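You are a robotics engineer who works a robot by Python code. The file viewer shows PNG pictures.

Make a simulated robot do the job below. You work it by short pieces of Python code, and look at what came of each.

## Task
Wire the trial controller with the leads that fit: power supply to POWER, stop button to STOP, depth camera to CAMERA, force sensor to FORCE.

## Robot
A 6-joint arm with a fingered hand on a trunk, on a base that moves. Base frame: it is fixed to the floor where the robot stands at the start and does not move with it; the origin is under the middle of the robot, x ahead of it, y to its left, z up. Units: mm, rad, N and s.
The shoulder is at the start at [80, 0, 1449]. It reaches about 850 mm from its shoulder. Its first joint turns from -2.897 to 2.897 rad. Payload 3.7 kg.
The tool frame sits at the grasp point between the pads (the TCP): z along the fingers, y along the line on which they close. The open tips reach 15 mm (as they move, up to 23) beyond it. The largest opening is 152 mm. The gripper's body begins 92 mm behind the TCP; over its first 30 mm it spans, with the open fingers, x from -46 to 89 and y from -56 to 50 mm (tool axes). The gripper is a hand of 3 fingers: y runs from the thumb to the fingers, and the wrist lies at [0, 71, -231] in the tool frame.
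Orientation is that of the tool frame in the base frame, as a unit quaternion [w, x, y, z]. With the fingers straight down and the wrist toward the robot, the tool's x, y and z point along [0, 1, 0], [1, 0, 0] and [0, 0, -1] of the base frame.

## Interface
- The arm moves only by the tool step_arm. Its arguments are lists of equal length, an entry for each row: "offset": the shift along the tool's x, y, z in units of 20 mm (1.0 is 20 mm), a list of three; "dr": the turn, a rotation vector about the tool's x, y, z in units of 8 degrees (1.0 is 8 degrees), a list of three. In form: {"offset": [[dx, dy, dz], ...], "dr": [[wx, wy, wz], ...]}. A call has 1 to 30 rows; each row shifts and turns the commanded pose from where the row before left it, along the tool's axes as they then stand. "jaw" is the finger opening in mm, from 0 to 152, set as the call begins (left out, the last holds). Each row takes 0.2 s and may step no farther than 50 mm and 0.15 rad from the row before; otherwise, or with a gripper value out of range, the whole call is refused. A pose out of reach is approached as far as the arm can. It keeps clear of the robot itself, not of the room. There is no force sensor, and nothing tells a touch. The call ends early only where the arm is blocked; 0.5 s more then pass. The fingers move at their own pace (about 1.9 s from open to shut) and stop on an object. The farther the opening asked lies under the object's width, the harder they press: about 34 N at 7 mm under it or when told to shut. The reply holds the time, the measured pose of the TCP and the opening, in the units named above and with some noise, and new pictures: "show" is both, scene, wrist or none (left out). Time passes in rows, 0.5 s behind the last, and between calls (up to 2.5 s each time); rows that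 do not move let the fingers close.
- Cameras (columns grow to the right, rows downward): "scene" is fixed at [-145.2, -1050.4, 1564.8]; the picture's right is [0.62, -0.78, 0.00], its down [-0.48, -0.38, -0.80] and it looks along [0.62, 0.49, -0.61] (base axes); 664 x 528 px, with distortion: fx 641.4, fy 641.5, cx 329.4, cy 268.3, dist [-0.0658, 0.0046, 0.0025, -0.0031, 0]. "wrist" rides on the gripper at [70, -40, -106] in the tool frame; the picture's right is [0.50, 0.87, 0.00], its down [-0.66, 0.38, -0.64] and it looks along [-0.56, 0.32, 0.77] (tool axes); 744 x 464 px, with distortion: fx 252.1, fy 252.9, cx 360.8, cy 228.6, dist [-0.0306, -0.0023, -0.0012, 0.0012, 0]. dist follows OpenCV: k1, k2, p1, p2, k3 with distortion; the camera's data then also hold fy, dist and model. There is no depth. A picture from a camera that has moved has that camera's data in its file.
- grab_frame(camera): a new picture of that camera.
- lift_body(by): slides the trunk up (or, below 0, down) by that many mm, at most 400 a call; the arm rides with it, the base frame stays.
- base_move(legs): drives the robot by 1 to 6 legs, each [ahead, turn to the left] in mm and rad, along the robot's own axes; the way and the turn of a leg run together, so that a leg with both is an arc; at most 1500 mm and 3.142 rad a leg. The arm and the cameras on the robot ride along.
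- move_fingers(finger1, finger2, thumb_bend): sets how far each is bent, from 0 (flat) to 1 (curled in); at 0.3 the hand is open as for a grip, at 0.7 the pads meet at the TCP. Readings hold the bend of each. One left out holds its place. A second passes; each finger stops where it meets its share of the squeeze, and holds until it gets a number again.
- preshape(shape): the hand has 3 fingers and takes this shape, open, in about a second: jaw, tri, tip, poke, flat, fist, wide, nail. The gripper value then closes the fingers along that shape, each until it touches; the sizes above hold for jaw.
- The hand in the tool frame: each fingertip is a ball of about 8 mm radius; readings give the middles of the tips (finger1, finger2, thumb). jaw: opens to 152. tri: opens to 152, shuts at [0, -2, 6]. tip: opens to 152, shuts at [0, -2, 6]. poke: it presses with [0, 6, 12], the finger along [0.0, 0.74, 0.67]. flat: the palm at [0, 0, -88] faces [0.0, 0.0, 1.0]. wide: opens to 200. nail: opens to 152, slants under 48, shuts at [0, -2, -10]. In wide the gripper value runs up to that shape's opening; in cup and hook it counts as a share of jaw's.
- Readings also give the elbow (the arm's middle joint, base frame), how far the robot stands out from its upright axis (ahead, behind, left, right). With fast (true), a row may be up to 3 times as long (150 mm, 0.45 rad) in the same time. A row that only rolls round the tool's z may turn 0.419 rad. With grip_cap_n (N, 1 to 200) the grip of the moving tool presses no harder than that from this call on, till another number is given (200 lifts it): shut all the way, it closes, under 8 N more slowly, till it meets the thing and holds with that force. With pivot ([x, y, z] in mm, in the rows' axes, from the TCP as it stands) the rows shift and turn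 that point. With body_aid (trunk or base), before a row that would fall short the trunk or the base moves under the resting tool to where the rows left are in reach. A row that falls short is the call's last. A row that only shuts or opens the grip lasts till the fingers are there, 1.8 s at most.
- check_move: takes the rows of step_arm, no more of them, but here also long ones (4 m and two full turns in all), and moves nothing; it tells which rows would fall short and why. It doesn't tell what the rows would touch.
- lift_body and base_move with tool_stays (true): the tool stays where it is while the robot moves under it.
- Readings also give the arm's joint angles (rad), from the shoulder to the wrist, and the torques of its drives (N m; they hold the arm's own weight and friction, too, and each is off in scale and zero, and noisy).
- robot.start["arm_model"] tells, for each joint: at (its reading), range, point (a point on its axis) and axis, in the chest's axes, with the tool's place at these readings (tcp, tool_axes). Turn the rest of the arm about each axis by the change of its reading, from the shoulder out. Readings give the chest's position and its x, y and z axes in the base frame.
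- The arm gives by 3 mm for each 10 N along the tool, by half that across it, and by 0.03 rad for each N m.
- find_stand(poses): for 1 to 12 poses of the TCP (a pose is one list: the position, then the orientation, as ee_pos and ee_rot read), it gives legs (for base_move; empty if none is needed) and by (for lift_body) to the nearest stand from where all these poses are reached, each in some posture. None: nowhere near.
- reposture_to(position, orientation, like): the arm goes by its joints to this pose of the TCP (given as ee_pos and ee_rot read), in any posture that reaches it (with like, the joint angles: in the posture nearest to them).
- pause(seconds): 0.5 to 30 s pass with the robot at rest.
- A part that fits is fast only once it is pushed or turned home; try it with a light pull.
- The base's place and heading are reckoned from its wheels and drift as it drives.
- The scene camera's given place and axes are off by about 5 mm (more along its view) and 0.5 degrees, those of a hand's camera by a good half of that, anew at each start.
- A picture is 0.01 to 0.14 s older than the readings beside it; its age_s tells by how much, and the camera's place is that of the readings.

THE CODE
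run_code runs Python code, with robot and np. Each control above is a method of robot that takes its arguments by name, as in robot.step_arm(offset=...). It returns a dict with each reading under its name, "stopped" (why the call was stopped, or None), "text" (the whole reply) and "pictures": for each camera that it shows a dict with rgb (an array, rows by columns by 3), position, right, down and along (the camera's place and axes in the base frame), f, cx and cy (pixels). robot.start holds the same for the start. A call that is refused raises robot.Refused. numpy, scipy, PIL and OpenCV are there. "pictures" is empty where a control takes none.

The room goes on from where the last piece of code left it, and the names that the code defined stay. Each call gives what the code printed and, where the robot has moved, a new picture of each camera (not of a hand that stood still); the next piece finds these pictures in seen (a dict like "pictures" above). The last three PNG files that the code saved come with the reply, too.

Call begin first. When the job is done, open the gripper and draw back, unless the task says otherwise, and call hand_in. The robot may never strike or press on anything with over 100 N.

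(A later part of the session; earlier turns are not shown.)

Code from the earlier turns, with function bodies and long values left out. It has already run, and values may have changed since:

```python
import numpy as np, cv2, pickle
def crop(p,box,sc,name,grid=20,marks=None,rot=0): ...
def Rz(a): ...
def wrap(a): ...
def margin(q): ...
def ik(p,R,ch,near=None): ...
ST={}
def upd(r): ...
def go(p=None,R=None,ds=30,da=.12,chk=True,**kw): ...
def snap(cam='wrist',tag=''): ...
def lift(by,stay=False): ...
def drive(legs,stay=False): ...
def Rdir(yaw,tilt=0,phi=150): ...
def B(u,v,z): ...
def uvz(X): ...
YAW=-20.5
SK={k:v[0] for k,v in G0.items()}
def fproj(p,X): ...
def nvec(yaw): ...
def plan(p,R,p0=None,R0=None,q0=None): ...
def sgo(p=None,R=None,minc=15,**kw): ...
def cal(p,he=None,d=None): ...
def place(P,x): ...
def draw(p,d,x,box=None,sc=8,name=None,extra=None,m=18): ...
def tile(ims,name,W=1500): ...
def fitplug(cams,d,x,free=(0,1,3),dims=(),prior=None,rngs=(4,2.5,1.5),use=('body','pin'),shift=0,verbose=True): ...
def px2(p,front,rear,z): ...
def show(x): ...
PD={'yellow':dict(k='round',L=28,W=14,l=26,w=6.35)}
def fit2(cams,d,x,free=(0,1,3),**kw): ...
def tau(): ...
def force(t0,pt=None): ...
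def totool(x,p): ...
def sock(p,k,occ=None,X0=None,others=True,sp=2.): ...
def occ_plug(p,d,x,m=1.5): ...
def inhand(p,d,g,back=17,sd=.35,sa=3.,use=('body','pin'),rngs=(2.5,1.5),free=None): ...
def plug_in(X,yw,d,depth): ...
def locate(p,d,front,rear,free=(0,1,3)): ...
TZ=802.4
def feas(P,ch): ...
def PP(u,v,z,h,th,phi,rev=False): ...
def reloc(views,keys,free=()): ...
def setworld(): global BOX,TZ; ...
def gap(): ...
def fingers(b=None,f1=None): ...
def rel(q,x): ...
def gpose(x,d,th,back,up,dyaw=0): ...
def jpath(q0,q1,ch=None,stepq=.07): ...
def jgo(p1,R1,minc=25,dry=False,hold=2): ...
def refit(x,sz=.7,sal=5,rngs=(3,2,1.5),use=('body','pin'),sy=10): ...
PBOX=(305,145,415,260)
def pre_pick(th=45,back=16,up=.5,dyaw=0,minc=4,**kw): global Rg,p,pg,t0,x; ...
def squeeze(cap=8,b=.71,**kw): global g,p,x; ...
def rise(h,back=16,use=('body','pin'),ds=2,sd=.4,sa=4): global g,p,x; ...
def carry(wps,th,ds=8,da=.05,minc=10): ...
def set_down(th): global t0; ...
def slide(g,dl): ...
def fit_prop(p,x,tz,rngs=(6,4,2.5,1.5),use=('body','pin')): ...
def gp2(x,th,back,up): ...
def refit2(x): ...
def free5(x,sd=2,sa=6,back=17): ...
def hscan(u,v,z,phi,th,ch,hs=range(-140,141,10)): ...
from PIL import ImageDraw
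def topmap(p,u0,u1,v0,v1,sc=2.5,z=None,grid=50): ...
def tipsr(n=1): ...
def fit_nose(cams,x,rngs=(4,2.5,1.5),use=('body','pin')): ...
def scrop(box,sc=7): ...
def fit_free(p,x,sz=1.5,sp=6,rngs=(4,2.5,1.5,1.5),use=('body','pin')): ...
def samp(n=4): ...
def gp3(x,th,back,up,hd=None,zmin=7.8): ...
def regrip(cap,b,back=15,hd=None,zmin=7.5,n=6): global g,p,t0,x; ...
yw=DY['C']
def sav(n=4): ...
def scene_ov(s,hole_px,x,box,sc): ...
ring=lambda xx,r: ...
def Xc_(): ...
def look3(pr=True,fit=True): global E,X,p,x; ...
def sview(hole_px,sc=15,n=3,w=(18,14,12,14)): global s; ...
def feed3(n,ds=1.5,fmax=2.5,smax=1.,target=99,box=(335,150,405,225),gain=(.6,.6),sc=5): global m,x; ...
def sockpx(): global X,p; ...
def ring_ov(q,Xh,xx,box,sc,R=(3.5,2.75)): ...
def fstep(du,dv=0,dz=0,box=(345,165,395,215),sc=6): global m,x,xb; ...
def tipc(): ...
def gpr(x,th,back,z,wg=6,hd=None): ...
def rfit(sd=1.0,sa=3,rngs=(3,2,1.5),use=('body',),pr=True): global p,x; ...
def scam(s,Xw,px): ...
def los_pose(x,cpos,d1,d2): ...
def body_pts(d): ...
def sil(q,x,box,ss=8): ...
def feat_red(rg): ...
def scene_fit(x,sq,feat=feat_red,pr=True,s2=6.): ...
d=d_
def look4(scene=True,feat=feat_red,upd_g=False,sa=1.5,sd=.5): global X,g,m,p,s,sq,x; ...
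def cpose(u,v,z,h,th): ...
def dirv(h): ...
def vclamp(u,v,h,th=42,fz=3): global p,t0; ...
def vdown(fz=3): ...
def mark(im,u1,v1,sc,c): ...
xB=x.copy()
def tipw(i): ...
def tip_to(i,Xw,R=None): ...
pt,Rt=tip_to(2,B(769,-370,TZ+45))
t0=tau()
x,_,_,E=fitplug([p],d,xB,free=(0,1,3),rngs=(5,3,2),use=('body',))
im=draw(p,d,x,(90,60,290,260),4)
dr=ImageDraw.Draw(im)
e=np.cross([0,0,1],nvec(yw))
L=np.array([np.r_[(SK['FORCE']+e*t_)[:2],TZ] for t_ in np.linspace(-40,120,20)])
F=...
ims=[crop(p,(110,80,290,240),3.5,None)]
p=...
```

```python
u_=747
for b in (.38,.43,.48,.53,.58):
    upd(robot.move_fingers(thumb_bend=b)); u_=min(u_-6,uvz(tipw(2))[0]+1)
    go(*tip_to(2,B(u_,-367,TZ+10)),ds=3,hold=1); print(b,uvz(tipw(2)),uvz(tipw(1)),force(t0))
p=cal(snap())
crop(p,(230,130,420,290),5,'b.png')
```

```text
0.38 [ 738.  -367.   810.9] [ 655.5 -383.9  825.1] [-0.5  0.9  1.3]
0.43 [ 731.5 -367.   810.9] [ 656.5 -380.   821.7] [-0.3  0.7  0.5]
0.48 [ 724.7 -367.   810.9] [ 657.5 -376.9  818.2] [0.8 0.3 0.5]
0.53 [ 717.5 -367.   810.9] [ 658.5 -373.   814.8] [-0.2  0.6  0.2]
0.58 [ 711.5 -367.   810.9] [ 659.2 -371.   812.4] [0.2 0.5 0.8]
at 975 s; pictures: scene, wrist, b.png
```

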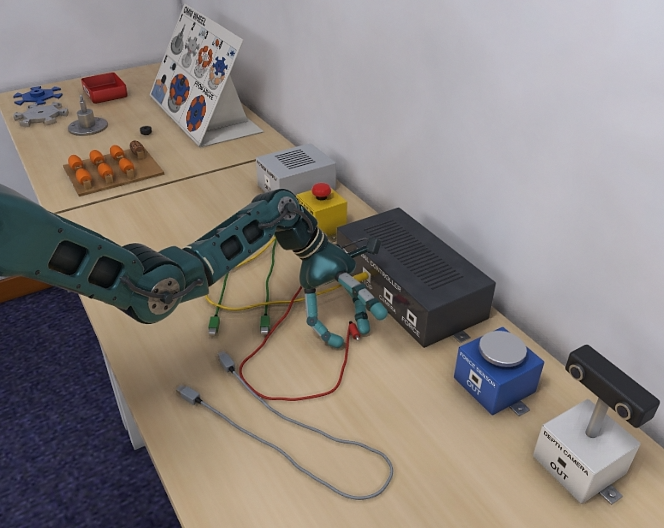

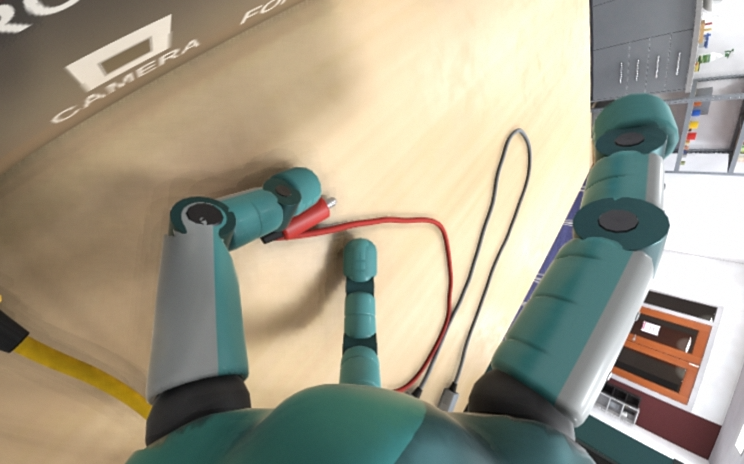

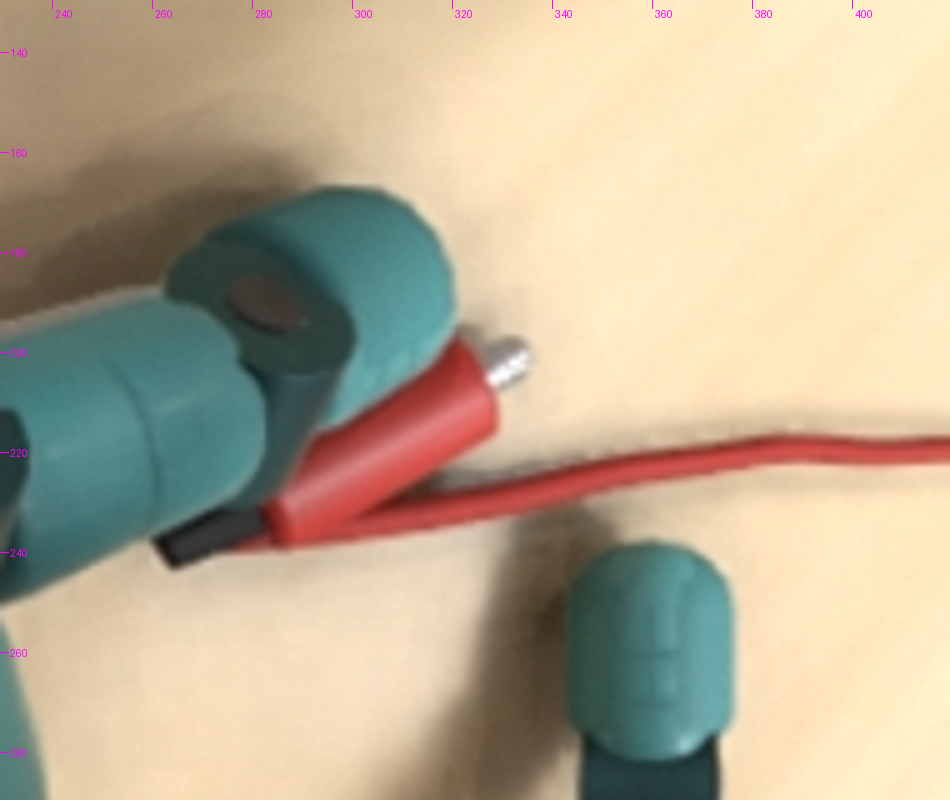

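```python
x=locate(p,d,(323,207),(283,230)); print(rel(p,x)); ims=[draw(p,d,x,(240,150,400,280),3.5)]
def thumb_at(x,back,lat,z,hd):
    c=place(np.array([[-back,lat,0.]]),x)[0]; c[2]=z; return tip_to(2,c,Rdir(YAW+hd,45,30))
hd=np.degrees(wrap(x[3]-np.radians(YAW))); print(hd)
hh=max(hd,-94); pt,Rt=thumb_at(x,19,15,TZ+10,hh); print(plan(pt,Rt))
go(pt,Rt,ds=2,da=.03,hold=2); p=cal(snap()); x,_,_,E=fit2([p],d,x); print(show(x),rel(p,x)); ims.append(draw(p,d,x,(240,150,400,280),3.5))
tile(ims,'b.png')
```

```text
fit n [[42, 16]] med res 0.29 px
[ 695.8 -371.2  807.6] yaw -105.9 pitch 0.0 roll 0.0
[[10.1, -35.2, 4.8], [-8.5, 13.8, 3.3]]
-105.93177306062111
(np.float64(0.06120940136331132), np.float64(1.5), array([-0.371,  0.698,  0.   ,  0.852, -0.598, -1.171,  2.941]))
  fit n [[53, 17]] med res 0.23 px
[ 696.2 -370.7  807.6] yaw -103.6 pitch 0.0 roll 0.0 [[-6.5, -35.7, 4.8], [-17.8, 15.5, 3.3]]
at 977 s; pictures: scene, wrist, b.png
```

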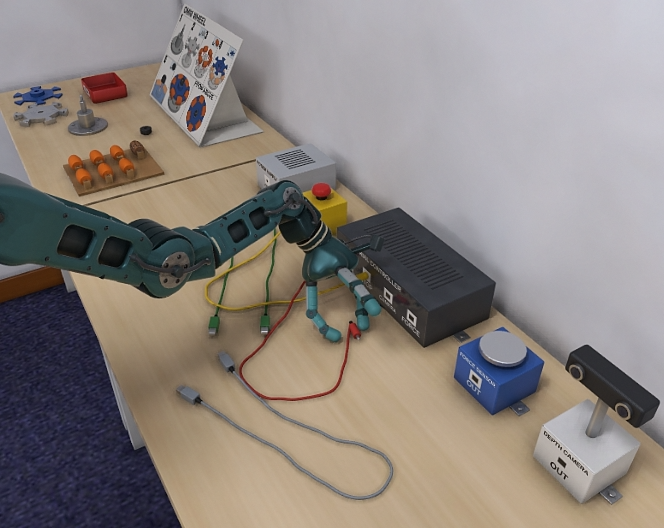

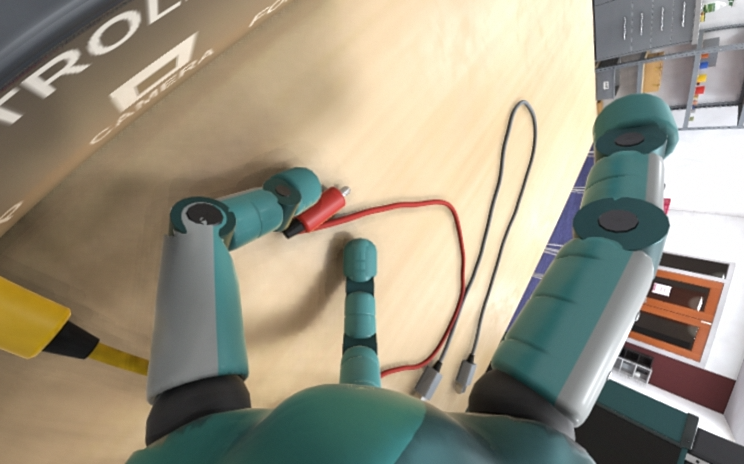

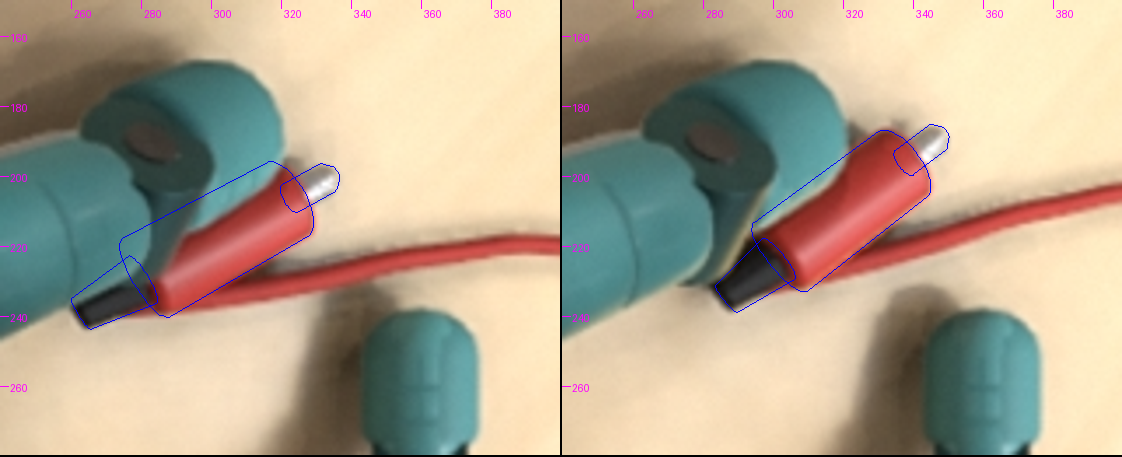

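```python
Tt=tipw(2).copy(); Tt[2]=TZ+9.5
upd(robot.move_fingers(thumb_bend=.615)); go(*tip_to(2,Tt-dirv(0)*3),ds=2,hold=1)
upd(robot.move_fingers(thumb_bend=.648,finger2=.625)); go(*tip_to(2,Tt-dirv(0)*6),ds=2,hold=1); 
upd(robot.move_fingers(finger2=.648)); print(tipsr(),force(t0))
p=cal(snap()); x=locate(p,d,(364,196),(330,228)); print(rel(p,x))
tile([draw(p,d,x,PBOX,5),crop(p,(290,150,420,270),5,None)],'b.png')
```

```text
([(113.5, 0.3, -12.2), (19.8, 0.8, 5.9), (19.3, 0.0, 6.6)], [0.05, 0.64, 0.64]) [ 1.2 -0.5 -2.1]
  fit n [[42, 2]] med res 0.66 px
[ 693.7 -374.1  807.6] yaw -92.3 pitch 0.0 roll 0.0
[[-19.8, -18.3, 2.6], [-17.6, 15.1, 2.8]]
at 982 s; pictures: scene, wrist, b.png
```

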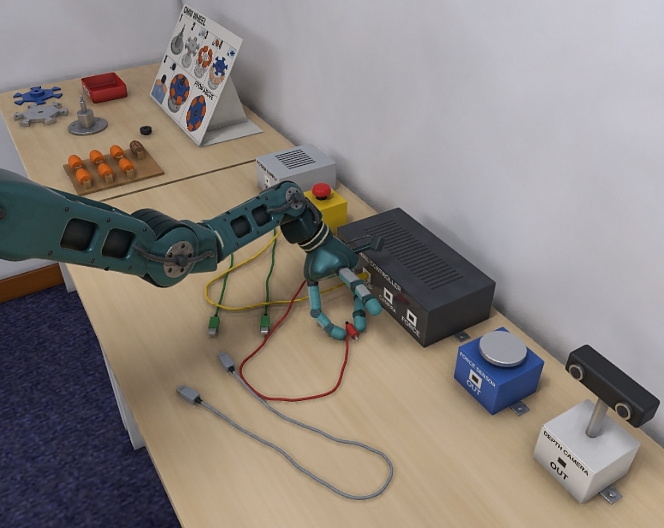

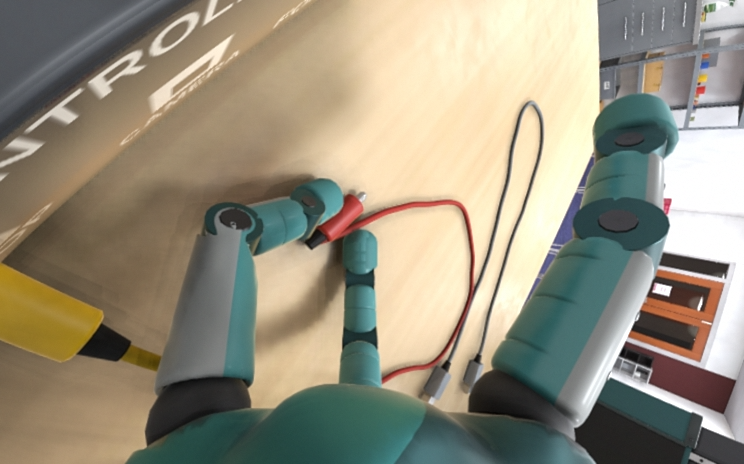

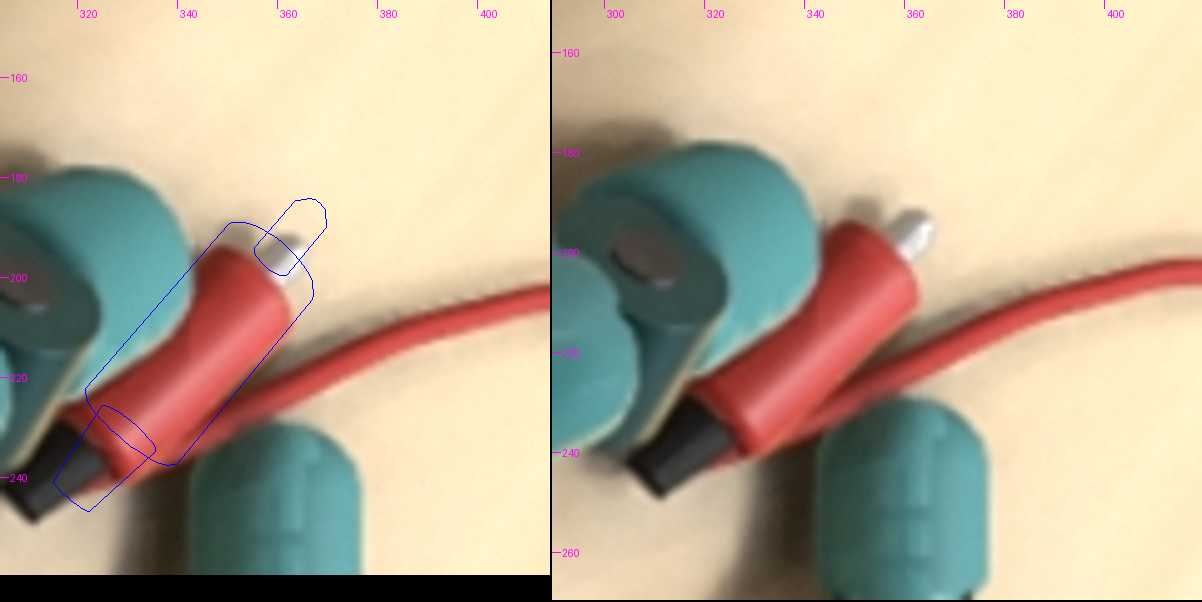

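```python
x=locate(p,d,(355,202),(322,235)); print(rel(p,x),tipc()[2]-TZ)
r_=np.array(rel(p,x)); sh=-(16.5+r_[:,0].mean())
t0=tau(); go(ST['cp']+nvec(x[3])*sh+[0,0,TZ+7.8-tipc()[2]],ds=1.5,hold=2,grip_cap_n=12); print(force(t0))
p=cal(snap()); x=fit_free(p,x); ims=[draw(p,d,x,PBOX,4)]
fingers(.72); samp(2); p=cal(snap()); x=fit_free(p,x,rngs=(6,4,2.5,1.5)); g=totool(x,p); ims.append(draw(p,d,x,PBOX,4))
ims.append(rise(6,sd=1.5)); print(tipsr())
tile(ims,'b.png')
```

```text
fit n [[48, 16]] med res 0.28 px
[ 693.4 -369.7  807.6] yaw -98.4 pitch 0.0 roll 0.0
[[-13.4, -19.3, 2.6], [-14.8, 14.1, 2.8]] 9.427364377031267
[-0.7  0.9  2.3]
  fit n [[50, 15]] med res 0.18 px
[ 694.6 -367.1  807.4] yaw -100.1 pitch -4.0 roll 0.0 [[-12.8, -20.9, 0.8], [-14.9, 12.9, 0.4]]
984.8 [(16.4, 0.8, 7.2), (15.0, 0.4, 7.1)] 11.0
985.3 [(16.4, 0.8, 7.2), (15.0, 0.4, 7.1)] 11.0
  fit n [[40, 17]] med res 0.13 px
[ 691.3 -368.3  810.6] yaw -101.1 pitch 3.1 roll 0.0 [[-12.3, -14.5, -1.0], [-14.4, 12.4, 0.4]]
[ 691.3 -368.3  816.6] yaw -101.1 pitch 3.1 roll 0.0 -> [ 691.4 -368.1  816.8] yaw -101.2 pitch 3.0 roll 0.0 11.0 [37, 17] [[-12.1, -14.6, -1.2], [-14.3, 12.3, 0.2]]
([(113.5, 0.3, -12.2), (16.4, 0.8, 7.2), (15.0, 0.4, 7.1)], [0.05, 0.66, 0.67])
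at 987 s; pictures: scene, wrist, b.png
```

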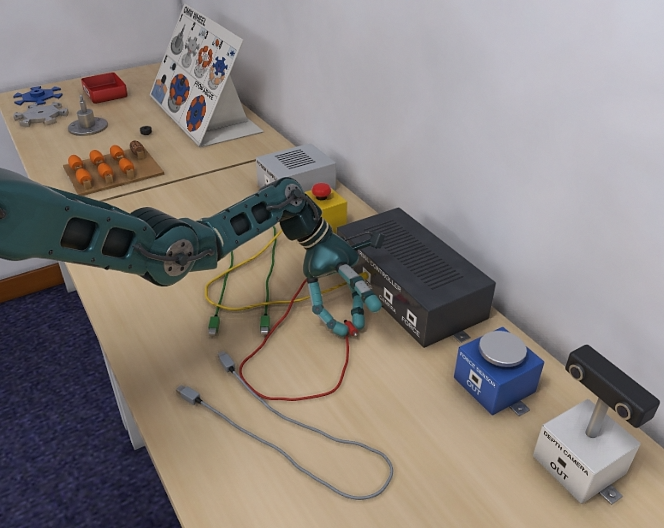

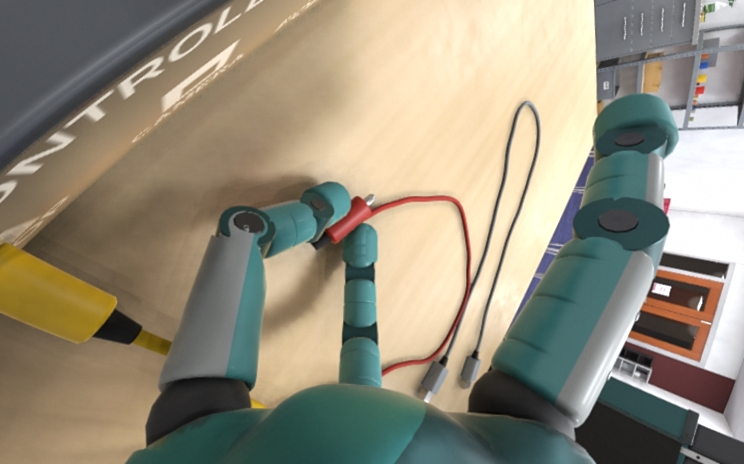

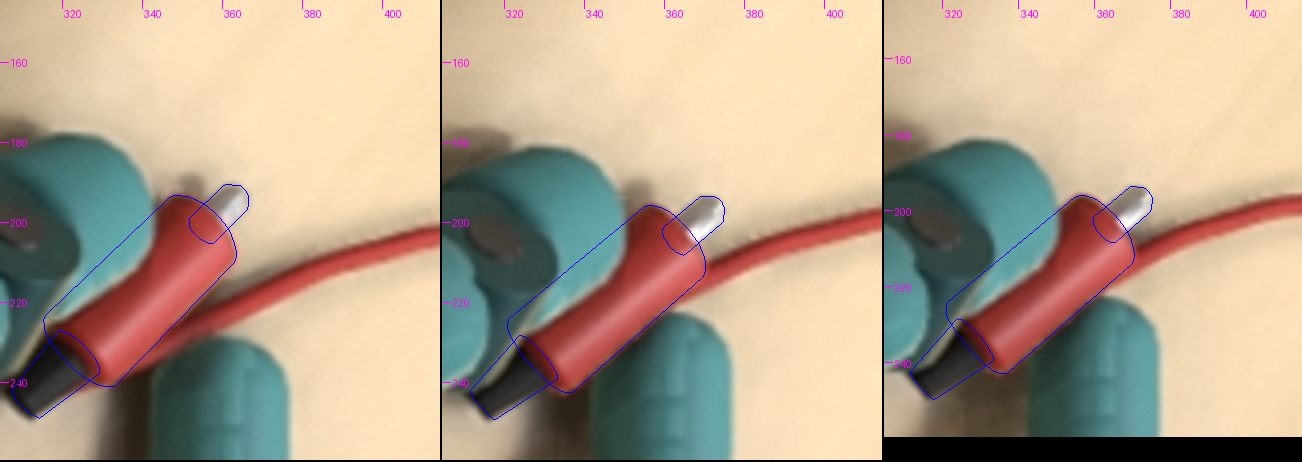

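```python
ims=[]
def chk(back=14):
    global p,x
    p=cal(snap()); x,E=inhand(p,d,g,back=back,sd=1.5,sa=4,rngs=(4,2.5,1.5),use=('body',)); print(show(x),rel(p,x),gap()); return draw(p,d,x,PBOX,3.8)
for wp in [(685,-352,TZ+26,-85),(665,-340,TZ+30,-50),(640,-310,TZ+36,-10)]:
    carry([wp],45,ds=5,da=.06,minc=4); go(hold=1); ims.append(chk())
    if gap()<8.8: break
tile(ims,'b.png')
```

```text
[ 685.  -365.9  827.7] yaw -93.7 pitch 3.9 roll 0.0 [[-11.7, -14.6, -1.5], [-14.5, 12.3, -0.0]] 11.0
[ 673.4 -350.7  831.6] yaw -56.5 pitch 3.5 roll 0.0 [[-12.0, -14.9, -1.5], [-13.8, 12.1, -0.1]] 11.0
[ 653.5 -313.2  837.1] yaw -17.4 pitch 3.2 roll 0.0 [[-12.0, -14.8, -1.1], [-14.2, 12.2, 0.4]] 11.0
at 996 s; pictures: scene, wrist, b.png
```

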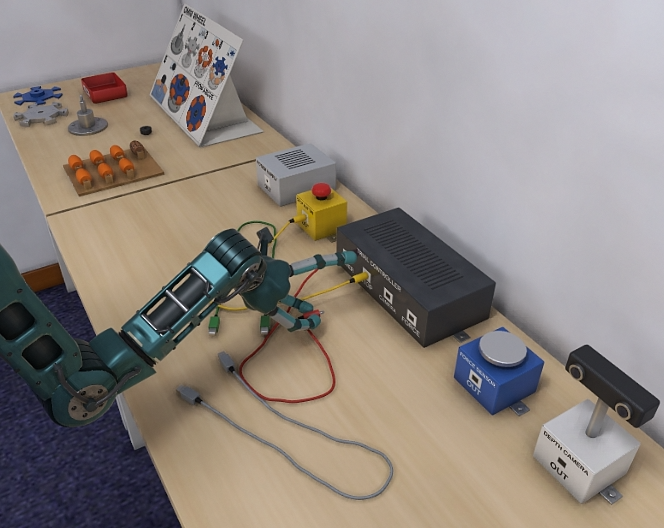

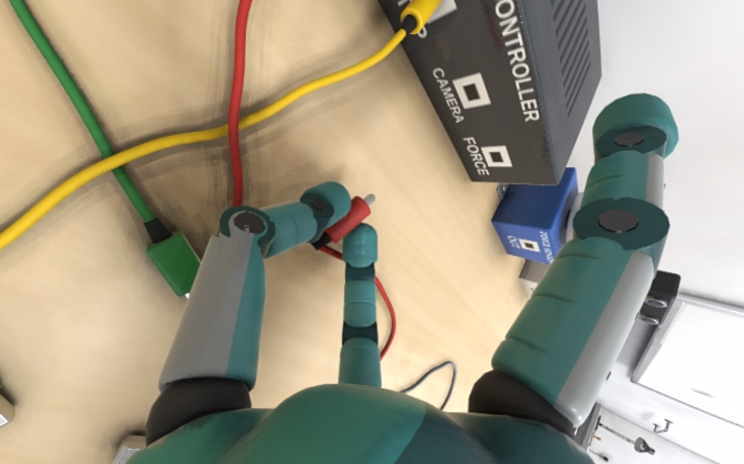

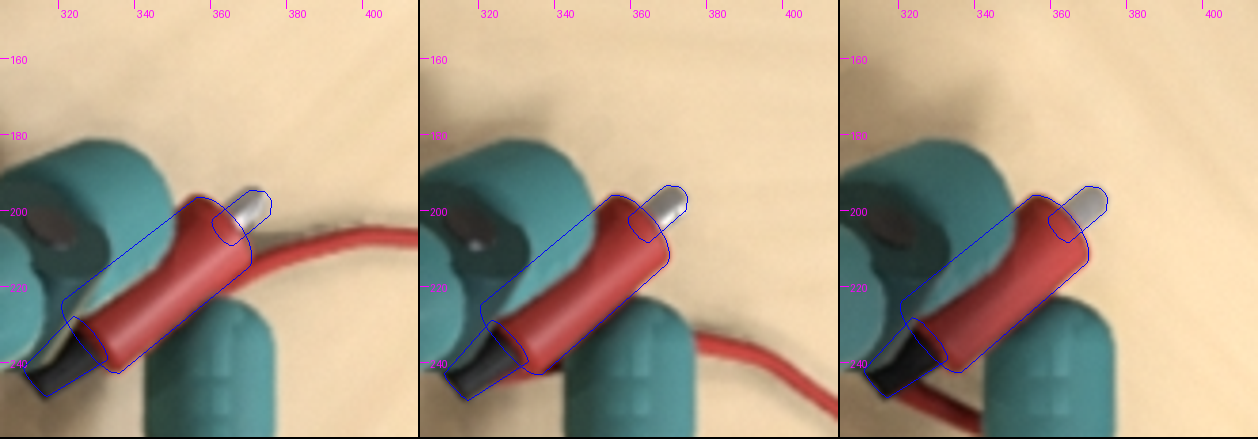

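```python
ims=[]
for wp in [(630,-260,TZ+55,5),(625,-200,TZ+65,10),(620,-140,TZ+65,10)]:
    carry([wp],45,ds=6,da=.06,minc=4); go(hold=1); ims.append(chk())
    if gap()<8.8: break
tile(ims,'b.png')
```

```text
[ 643.8 -259.5  856.1] yaw -2.5 pitch 3.3 roll 0.0 [[-11.9, -14.9, -1.1], [-14.2, 12.0, 0.4]] 11.0
[ 638.8 -198.2  866.2] yaw 2.4 pitch 3.3 roll 0.0 [[-11.9, -14.9, -1.2], [-14.2, 12.0, 0.2]] 11.0
[ 633.7 -138.2  866.1] yaw 2.6 pitch 3.3 roll 0.0 [[-11.9, -14.9, -1.1], [-14.2, 12.0, 0.4]] 11.0
at 1006 s; pictures: scene, wrist, b.png
```

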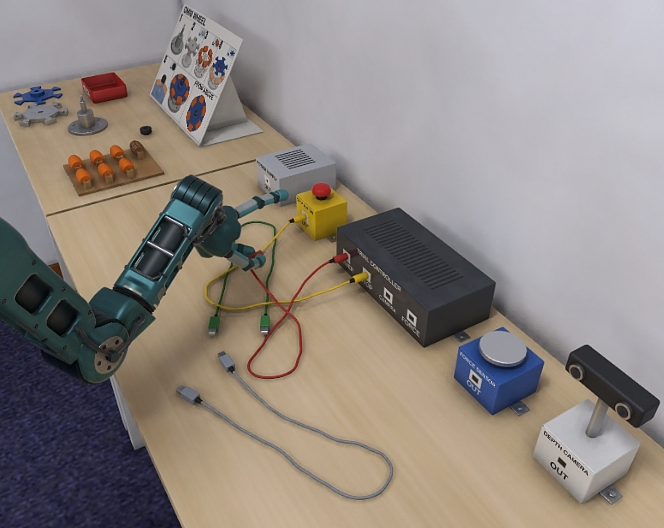

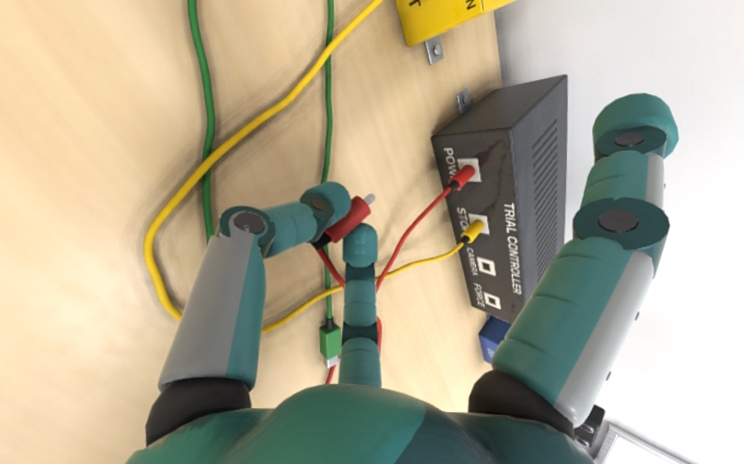

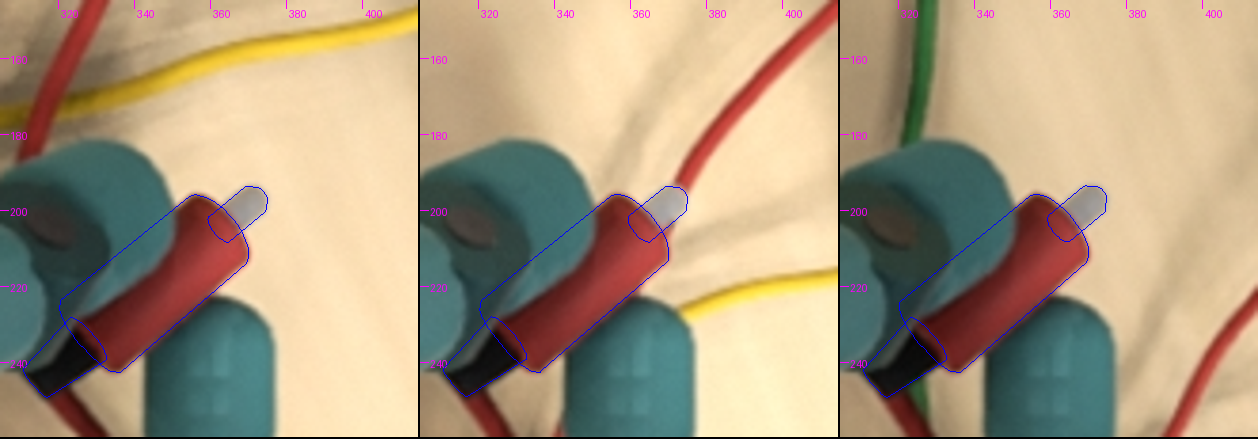

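```python
def chest_path(legs,n=6):
    c,Rb=ST['ch'][0].copy(),ST['ch'][1].copy(); out=[]
    for a,t in legs:
        for i in range(n):
            c=c+Rb[:,0]*a/n; Rb=Rz(t/n)@Rb; out.append((c.copy(),Rb.copy()))
    return out
hb=np.degrees(np.arctan2(ST['ch'][1][1,0],ST['ch'][1][0,0]))-YAW; print(uvz(ST['ch'][0]),hb)
legs=[[-60,0],[0,np.pi/2-np.radians(hb+1.16)],[350,0],[0,-np.pi/2],[55,0]]
q=ST['q']
for ch in chest_path(legs,3):
    L=ik(ST['cp'],ST['cR'],ch,q); q=L[0] if len(L) else q; print(uvz(ch[0]).round(0),len(L),q.round(2),round(margin(q),2))
```

```text
[  80.9 -396.4 1294.3] -0.3980576457019076
[  61. -396. 1294.] 1 [-0.47  0.33  0.    1.69  0.46 -1.49  1.18] 0.52
[  41. -396. 1294.] 1 [-0.45  0.38  0.    1.61  0.47 -1.47  1.15] 0.54
[  21. -396. 1294.] 1 [-0.43  0.43  0.    1.52  0.49 -1.45  1.12] 0.56
[  21. -396. 1294.] 1 [ 0.19  0.42  0.    1.54  0.53 -1.5   1.05] 0.51
[  21. -396. 1294.] 1 [ 0.79  0.48  0.    1.44  0.56 -1.5   0.96] 0.5
[  21. -396. 1294.] 1 [ 1.35  0.59  0.    1.24  0.59 -1.45  0.87] 0.56
[  24. -279. 1294.] 1 [ 1.59  0.55  0.    1.31  0.66 -1.61  0.7 ] 0.39
[  27. -162. 1294.] 1 [ 1.84  0.61  0.    1.2   0.7  -1.72  0.49] 0.28
[  31.  -46. 1294.] 1 [ 2.05  0.78  0.    0.87  0.69 -1.74  0.22] 0.27
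[  31.  -46. 1294.] 1 [ 1.55  0.62  0.    1.19  0.72 -1.87  0.31] 0.14
[  31.  -46. 1294.] 1 [ 1.    0.49  0.    1.42  0.74 -1.93  0.4 ] 0.08
[  31.  -46. 1294.] 1 [ 0.4   0.41  0.    1.56  0.75 -1.92  0.5 ] 0.09
[  49.  -46. 1294.] 1 [ 0.42  0.36  0.    1.64  0.76 -1.96  0.5 ] 0.05
[  67.  -47. 1294.] 1 [ 0.44  0.31  0.    1.71  0.77 -1.99  0.51] 0.02
[  86.  -47. 1294.] 0 [ 0.44  0.31  0.    1.71  0.77 -1.99  0.51] 0.02
at 1006 s; pictures: none, as the robot has not moved
```

```python
carry([(625,-140,TZ+60,-15)],47,ds=5,da=.05,minc=4)
q=ST['q']; mm=[]
for ch in chest_path(legs,3):
    L=ik(ST['cp'],ST['cR'],ch,q); q=L[0] if len(L) else q; mm.append(round(margin(q),2) if len(L) else None)
print(mm); assert None not in mm
cp0,cR0=ST['cp'].copy(),ST['cR'].copy()
drive(legs[:2],True); print(ST['r']['stopped'],ST['r']['robot x, y, heading'],(ST['cp']-cp0).round(1),np.array(ST['r']['ee_pos'])-cp0,ST['q'].round(2))
chk().save('b.png')
```

```text
[np.float64(0.75), np.float64(0.77), np.float64(0.8), np.float64(0.77), np.float64(0.78), np.float64(0.84), np.float64(0.69), np.float64(0.58), np.float64(0.51), np.float64(0.42), np.float64(0.39), np.float64(0.41), np.float64(0.38), np.float64(0.36), np.float64(0.33)]
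None [-115.3, -378.9, 1.205] [ 1.  11.7  2.1] [ 1.048 11.734  2.11 ] [ 1.2   0.56  0.    1.26  0.29 -1.16  1.38]
[ 635.4 -132.3  863.7] yaw -20.9 pitch 5.3 roll 0.7 [[-12.1, -15.0, -1.1], [-14.0, 11.9, 0.3]] 11.0
at 1023 s; pictures: scene, wrist, b.png
```

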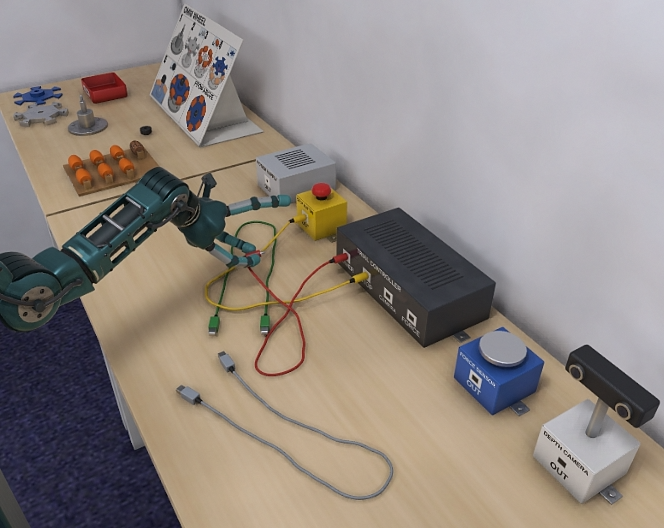

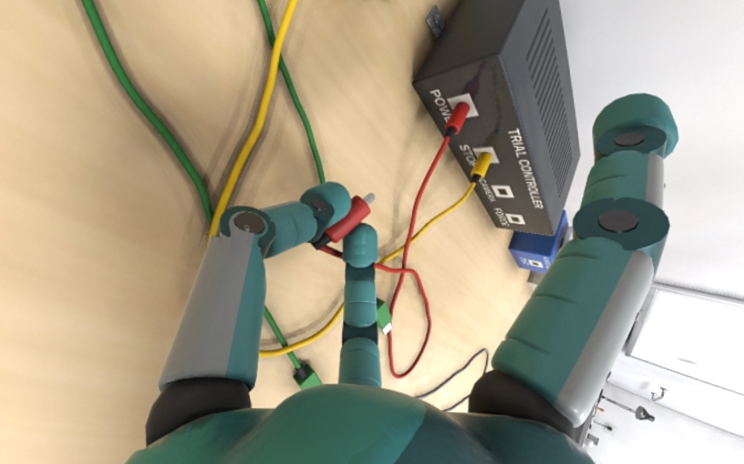

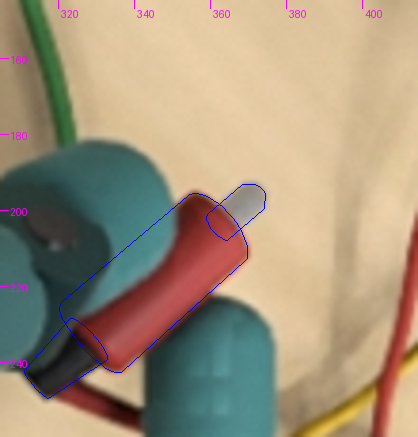

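```python
drive([[350,0]],True); print(ST['r']['stopped'],ST['r']['robot x, y, heading'],(ST['cp']-cp0).round(1),ST['q'].round(2),gap())
if ST['r']['stopped'] is None and gap()>9:
    hb=np.degrees(np.arctan2(ST['ch'][1][1,0],ST['ch'][1][0,0]))-YAW
    drive([[0,np.radians(-1.16-hb)],[50,0]],True); print(ST['r']['stopped'],ST['r']['robot x, y, heading'],(ST['cp']-cp0).round(1),ST['q'].round(2),gap())
print(uvz(ST['ch'][0]))
chk().save('b.png')
```

```text
None [7.2, -55.5, 1.205] [-2.9  6.4  2.6] [ 1.96  0.57  0.    1.24  0.65 -1.5   0.71] 11.0
None [55.7, -76.3, -0.363] [0.1 9.6 0.3] [ 0.31  0.13  0.    1.94  0.63 -1.67  0.92] 11.0
[  76.6  -52.1 1294.9]
[ 635.4 -134.3  861.6] yaw -20.1 pitch 4.6 roll 0.6 [[-12.3, -15.2, -0.8], [-13.9, 11.8, 0.5]] 11.0
at 1045 s; pictures: scene, wrist, b.png
```

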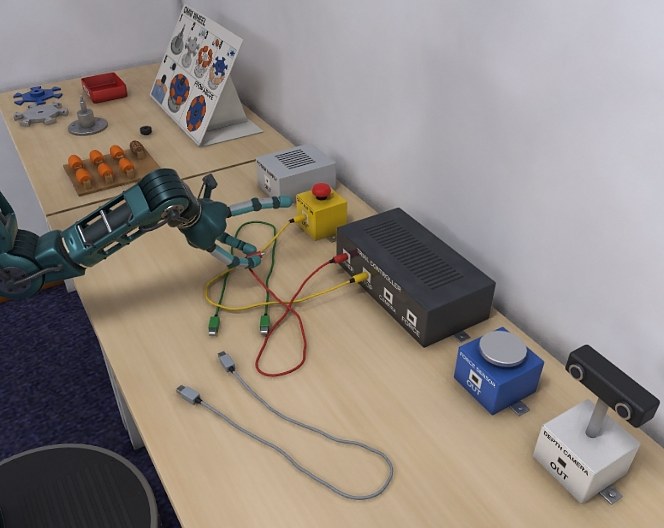

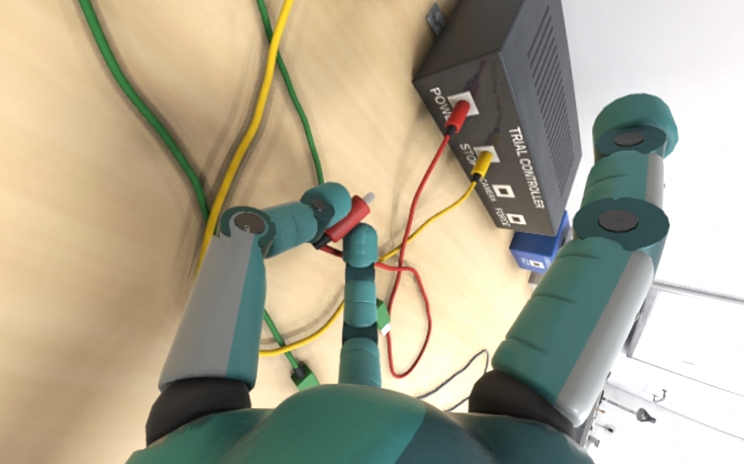

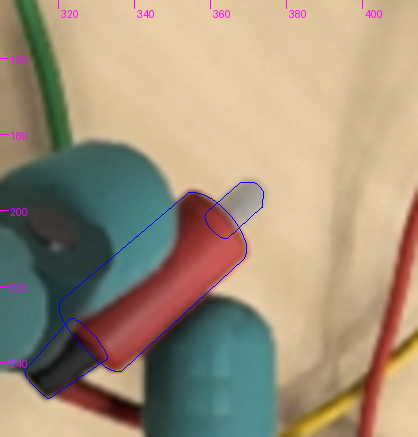

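```python
ims=[]
for wp in [(630,-90,TZ+95,-5),(635,-30,TZ+110,0)]:
    carry([wp],47,ds=6,da=.05,minc=4); go(hold=2); chk(); ims.append(scrop((190,190,380,400),3.6))
    if gap()<8.8: break
tile(ims,'b.png')
```

```text
[643.9 -91.3 896.4] yaw -11.6 pitch 4.9 roll 0.3 [[-12.2, -15.3, -0.9], [-14.0, 11.6, 0.5]] 11.0
[649.1 -30.4 911. ] yaw -7.7 pitch 5.4 roll 0.3 [[-12.1, -15.2, -0.5], [-14.4, 11.7, 1.0]] 11.0
at 1053 s; pictures: scene, wrist, b.png
```

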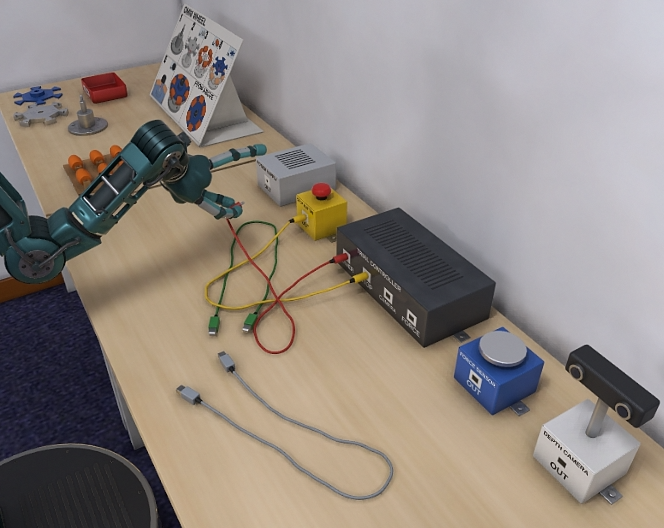

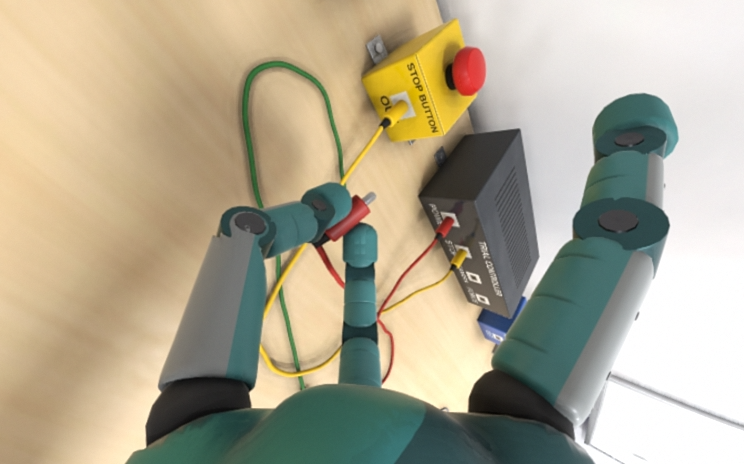

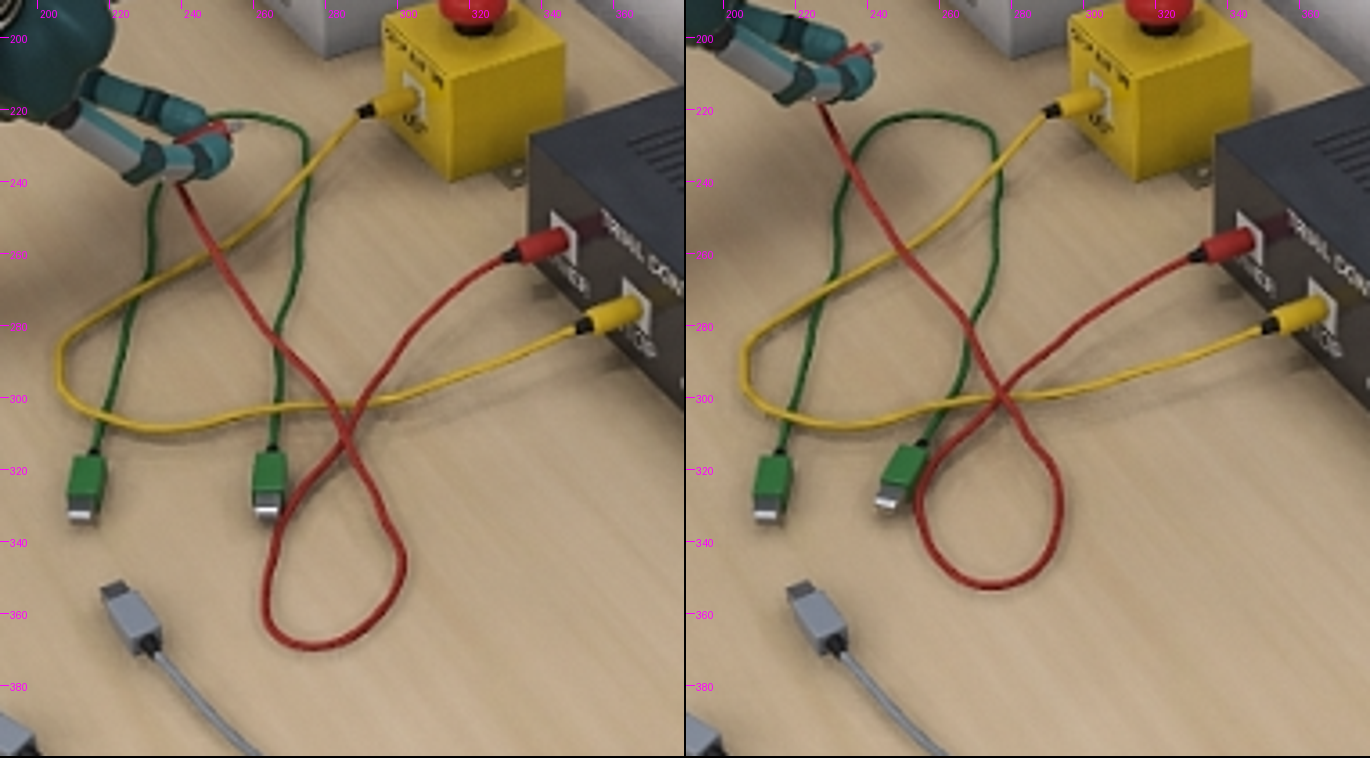

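```python
ims=[]; t0=tau()
for wp in [(630,10,TZ+140,0),(630,50,TZ+150,0),(640,90,TZ+140,0)]:
    carry([wp],47,ds=5,da=.05,minc=4); go(hold=2); chk(); ims.append(scrop((170,160,380,380),2.35))
    if gap()<8.8: break
tile(ims,'b.png')
```

```text
[646.4   9.8 944.3] yaw -6.7 pitch 5.2 roll 0.3 [[-13.9, -12.2, -1.6], [-16.5, 8.7, -1.5]] 5.0
at 1058 s; pictures: scene, wrist, b.png
```

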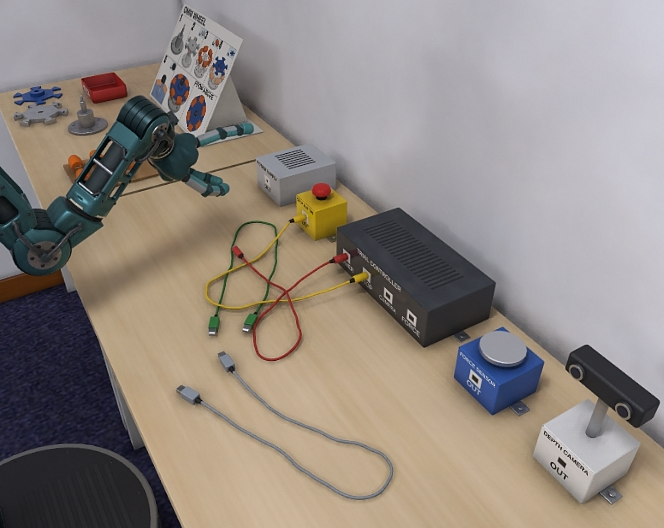

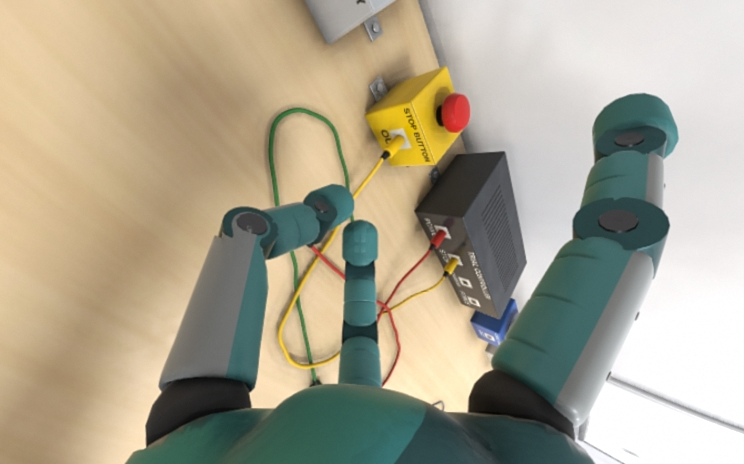

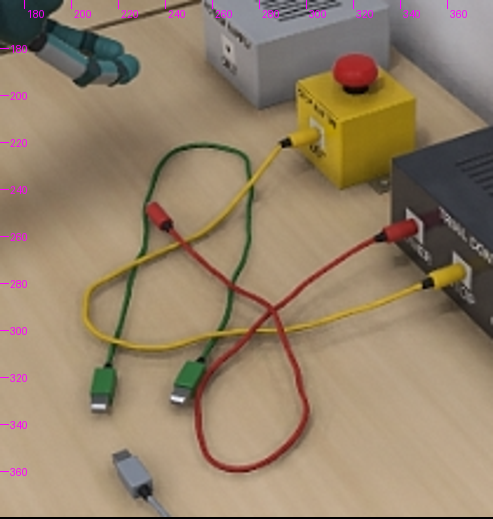

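```python
go(hold=2,grip_cap_n=200); fingers(.3,0.)
sgo(*PP(620,-40,TZ+85,0,45,30),ds=10,hold=3); p=cal(snap()); topmap(p,440,820,-380,180,2.3).save('a.png')
```

```text
at 1063 s; pictures: scene, wrist, a.png
```

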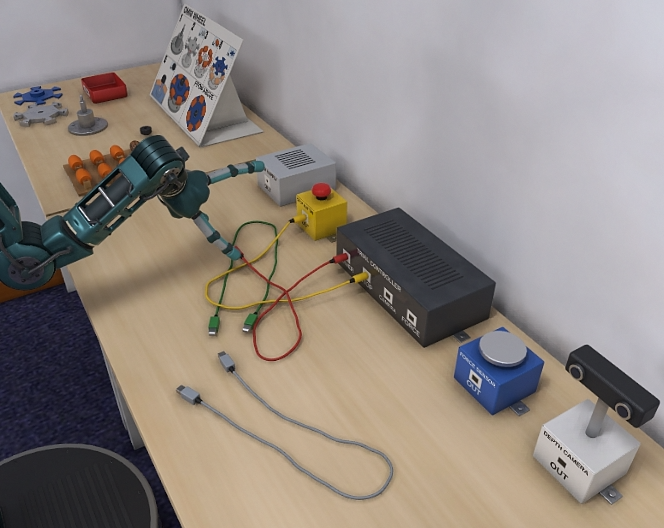

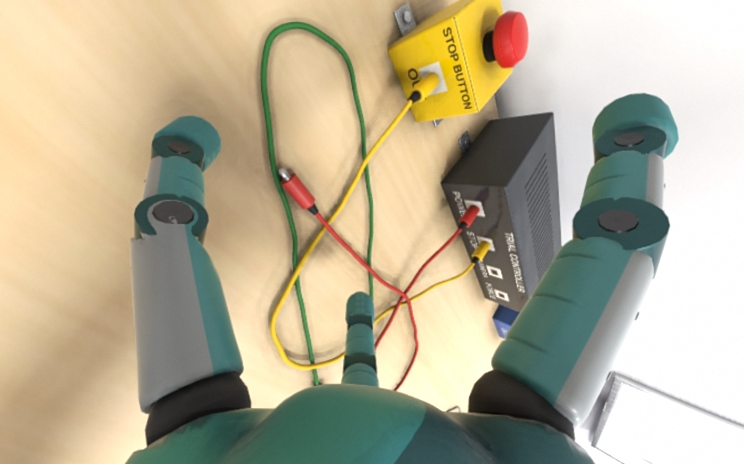

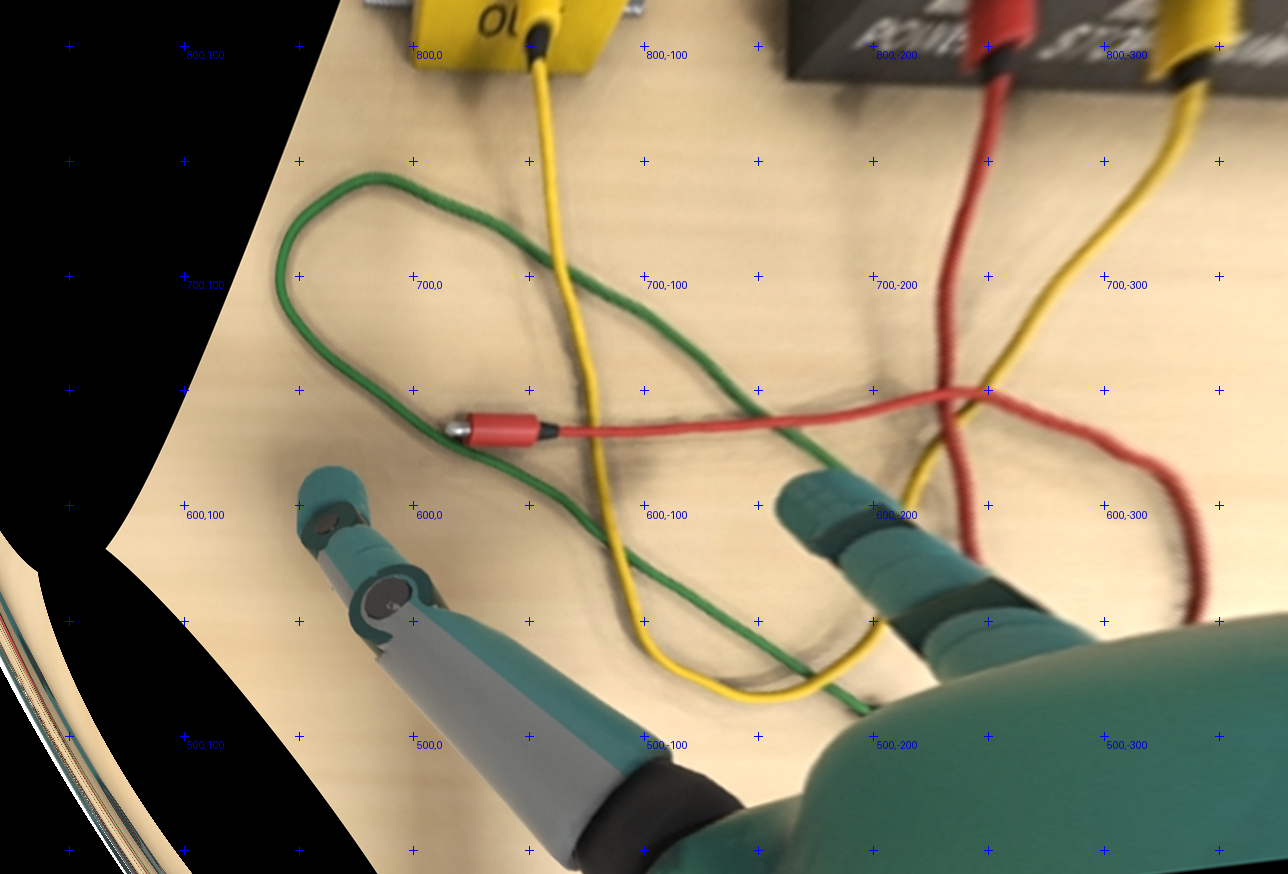

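```python
x=px2(p,(289,179),(311,206),TZ+d['W']/2); x=fit_free(p,x,rngs=(6,4,2.5,1.5),sp=8); xB=x.copy()
draw(p,d,x,(265,155,335,230),9).save('b.png')
# shift of the frame since the drive
for k_ in ('SB','POWER','STOP'):
    xx=plug_in(SK[k_],yw,PD['yellow'],28.9); Xn,n=sock(p,k_,occ_plug(p,PD['yellow'],xx,4),X0=SK[k_],sp=6,others=False); print(k_,uvz(SK[k_]),uvz(Xn),n)
for zs in (1200,1240,1280,1320,1360):
    for th in (25,32):
        ch=(np.r_[ST['ch'][0][:2],zs],ST['ch'][1])
        P=[PP(633,-58,840,90,th,150),PP(633,-58,808,90,th,150),PP(650,20,825,70,th,150),PP(690,100,830,35,th,150),PP(715,144,839,0,th,150),PP(775,144,845,0,th,150)]
        r=feas(P,ch); r2=feas(P[4:],ch); print(zs,th,r and (r[0],r[1].round(2),r[2].round(2)),r2 and r2[0])
```

```text
fit n [[52, 15]] med res 0.10 px
[632.2 -22.2 807.4] yaw 89.0 pitch 0.0 roll 0.0 [[-90.8, 33.4, 54.4], [54.1, 36.9, 55.1]]
SB [790.7 -35.9 839.4] [790.1 -38.3 839.9] [[10, 16, 0, 5]]
POWER [ 786.6 -200.8  838.9] [ 785.1 -201.9  839.3] [[0, 0, 5, 5]]
STOP [ 784.6 -270.7  838.9] [ 784.6 -270.7  838.9] []
1200 25 None None
1200 32 None None
1240 25 None None
1240 32 None None
1280 25 None None
1280 32 None None
1320 25 None None
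1320 32 None None
1360 25 None None
1360 32 None None
at 1063 s; pictures: b.png
```

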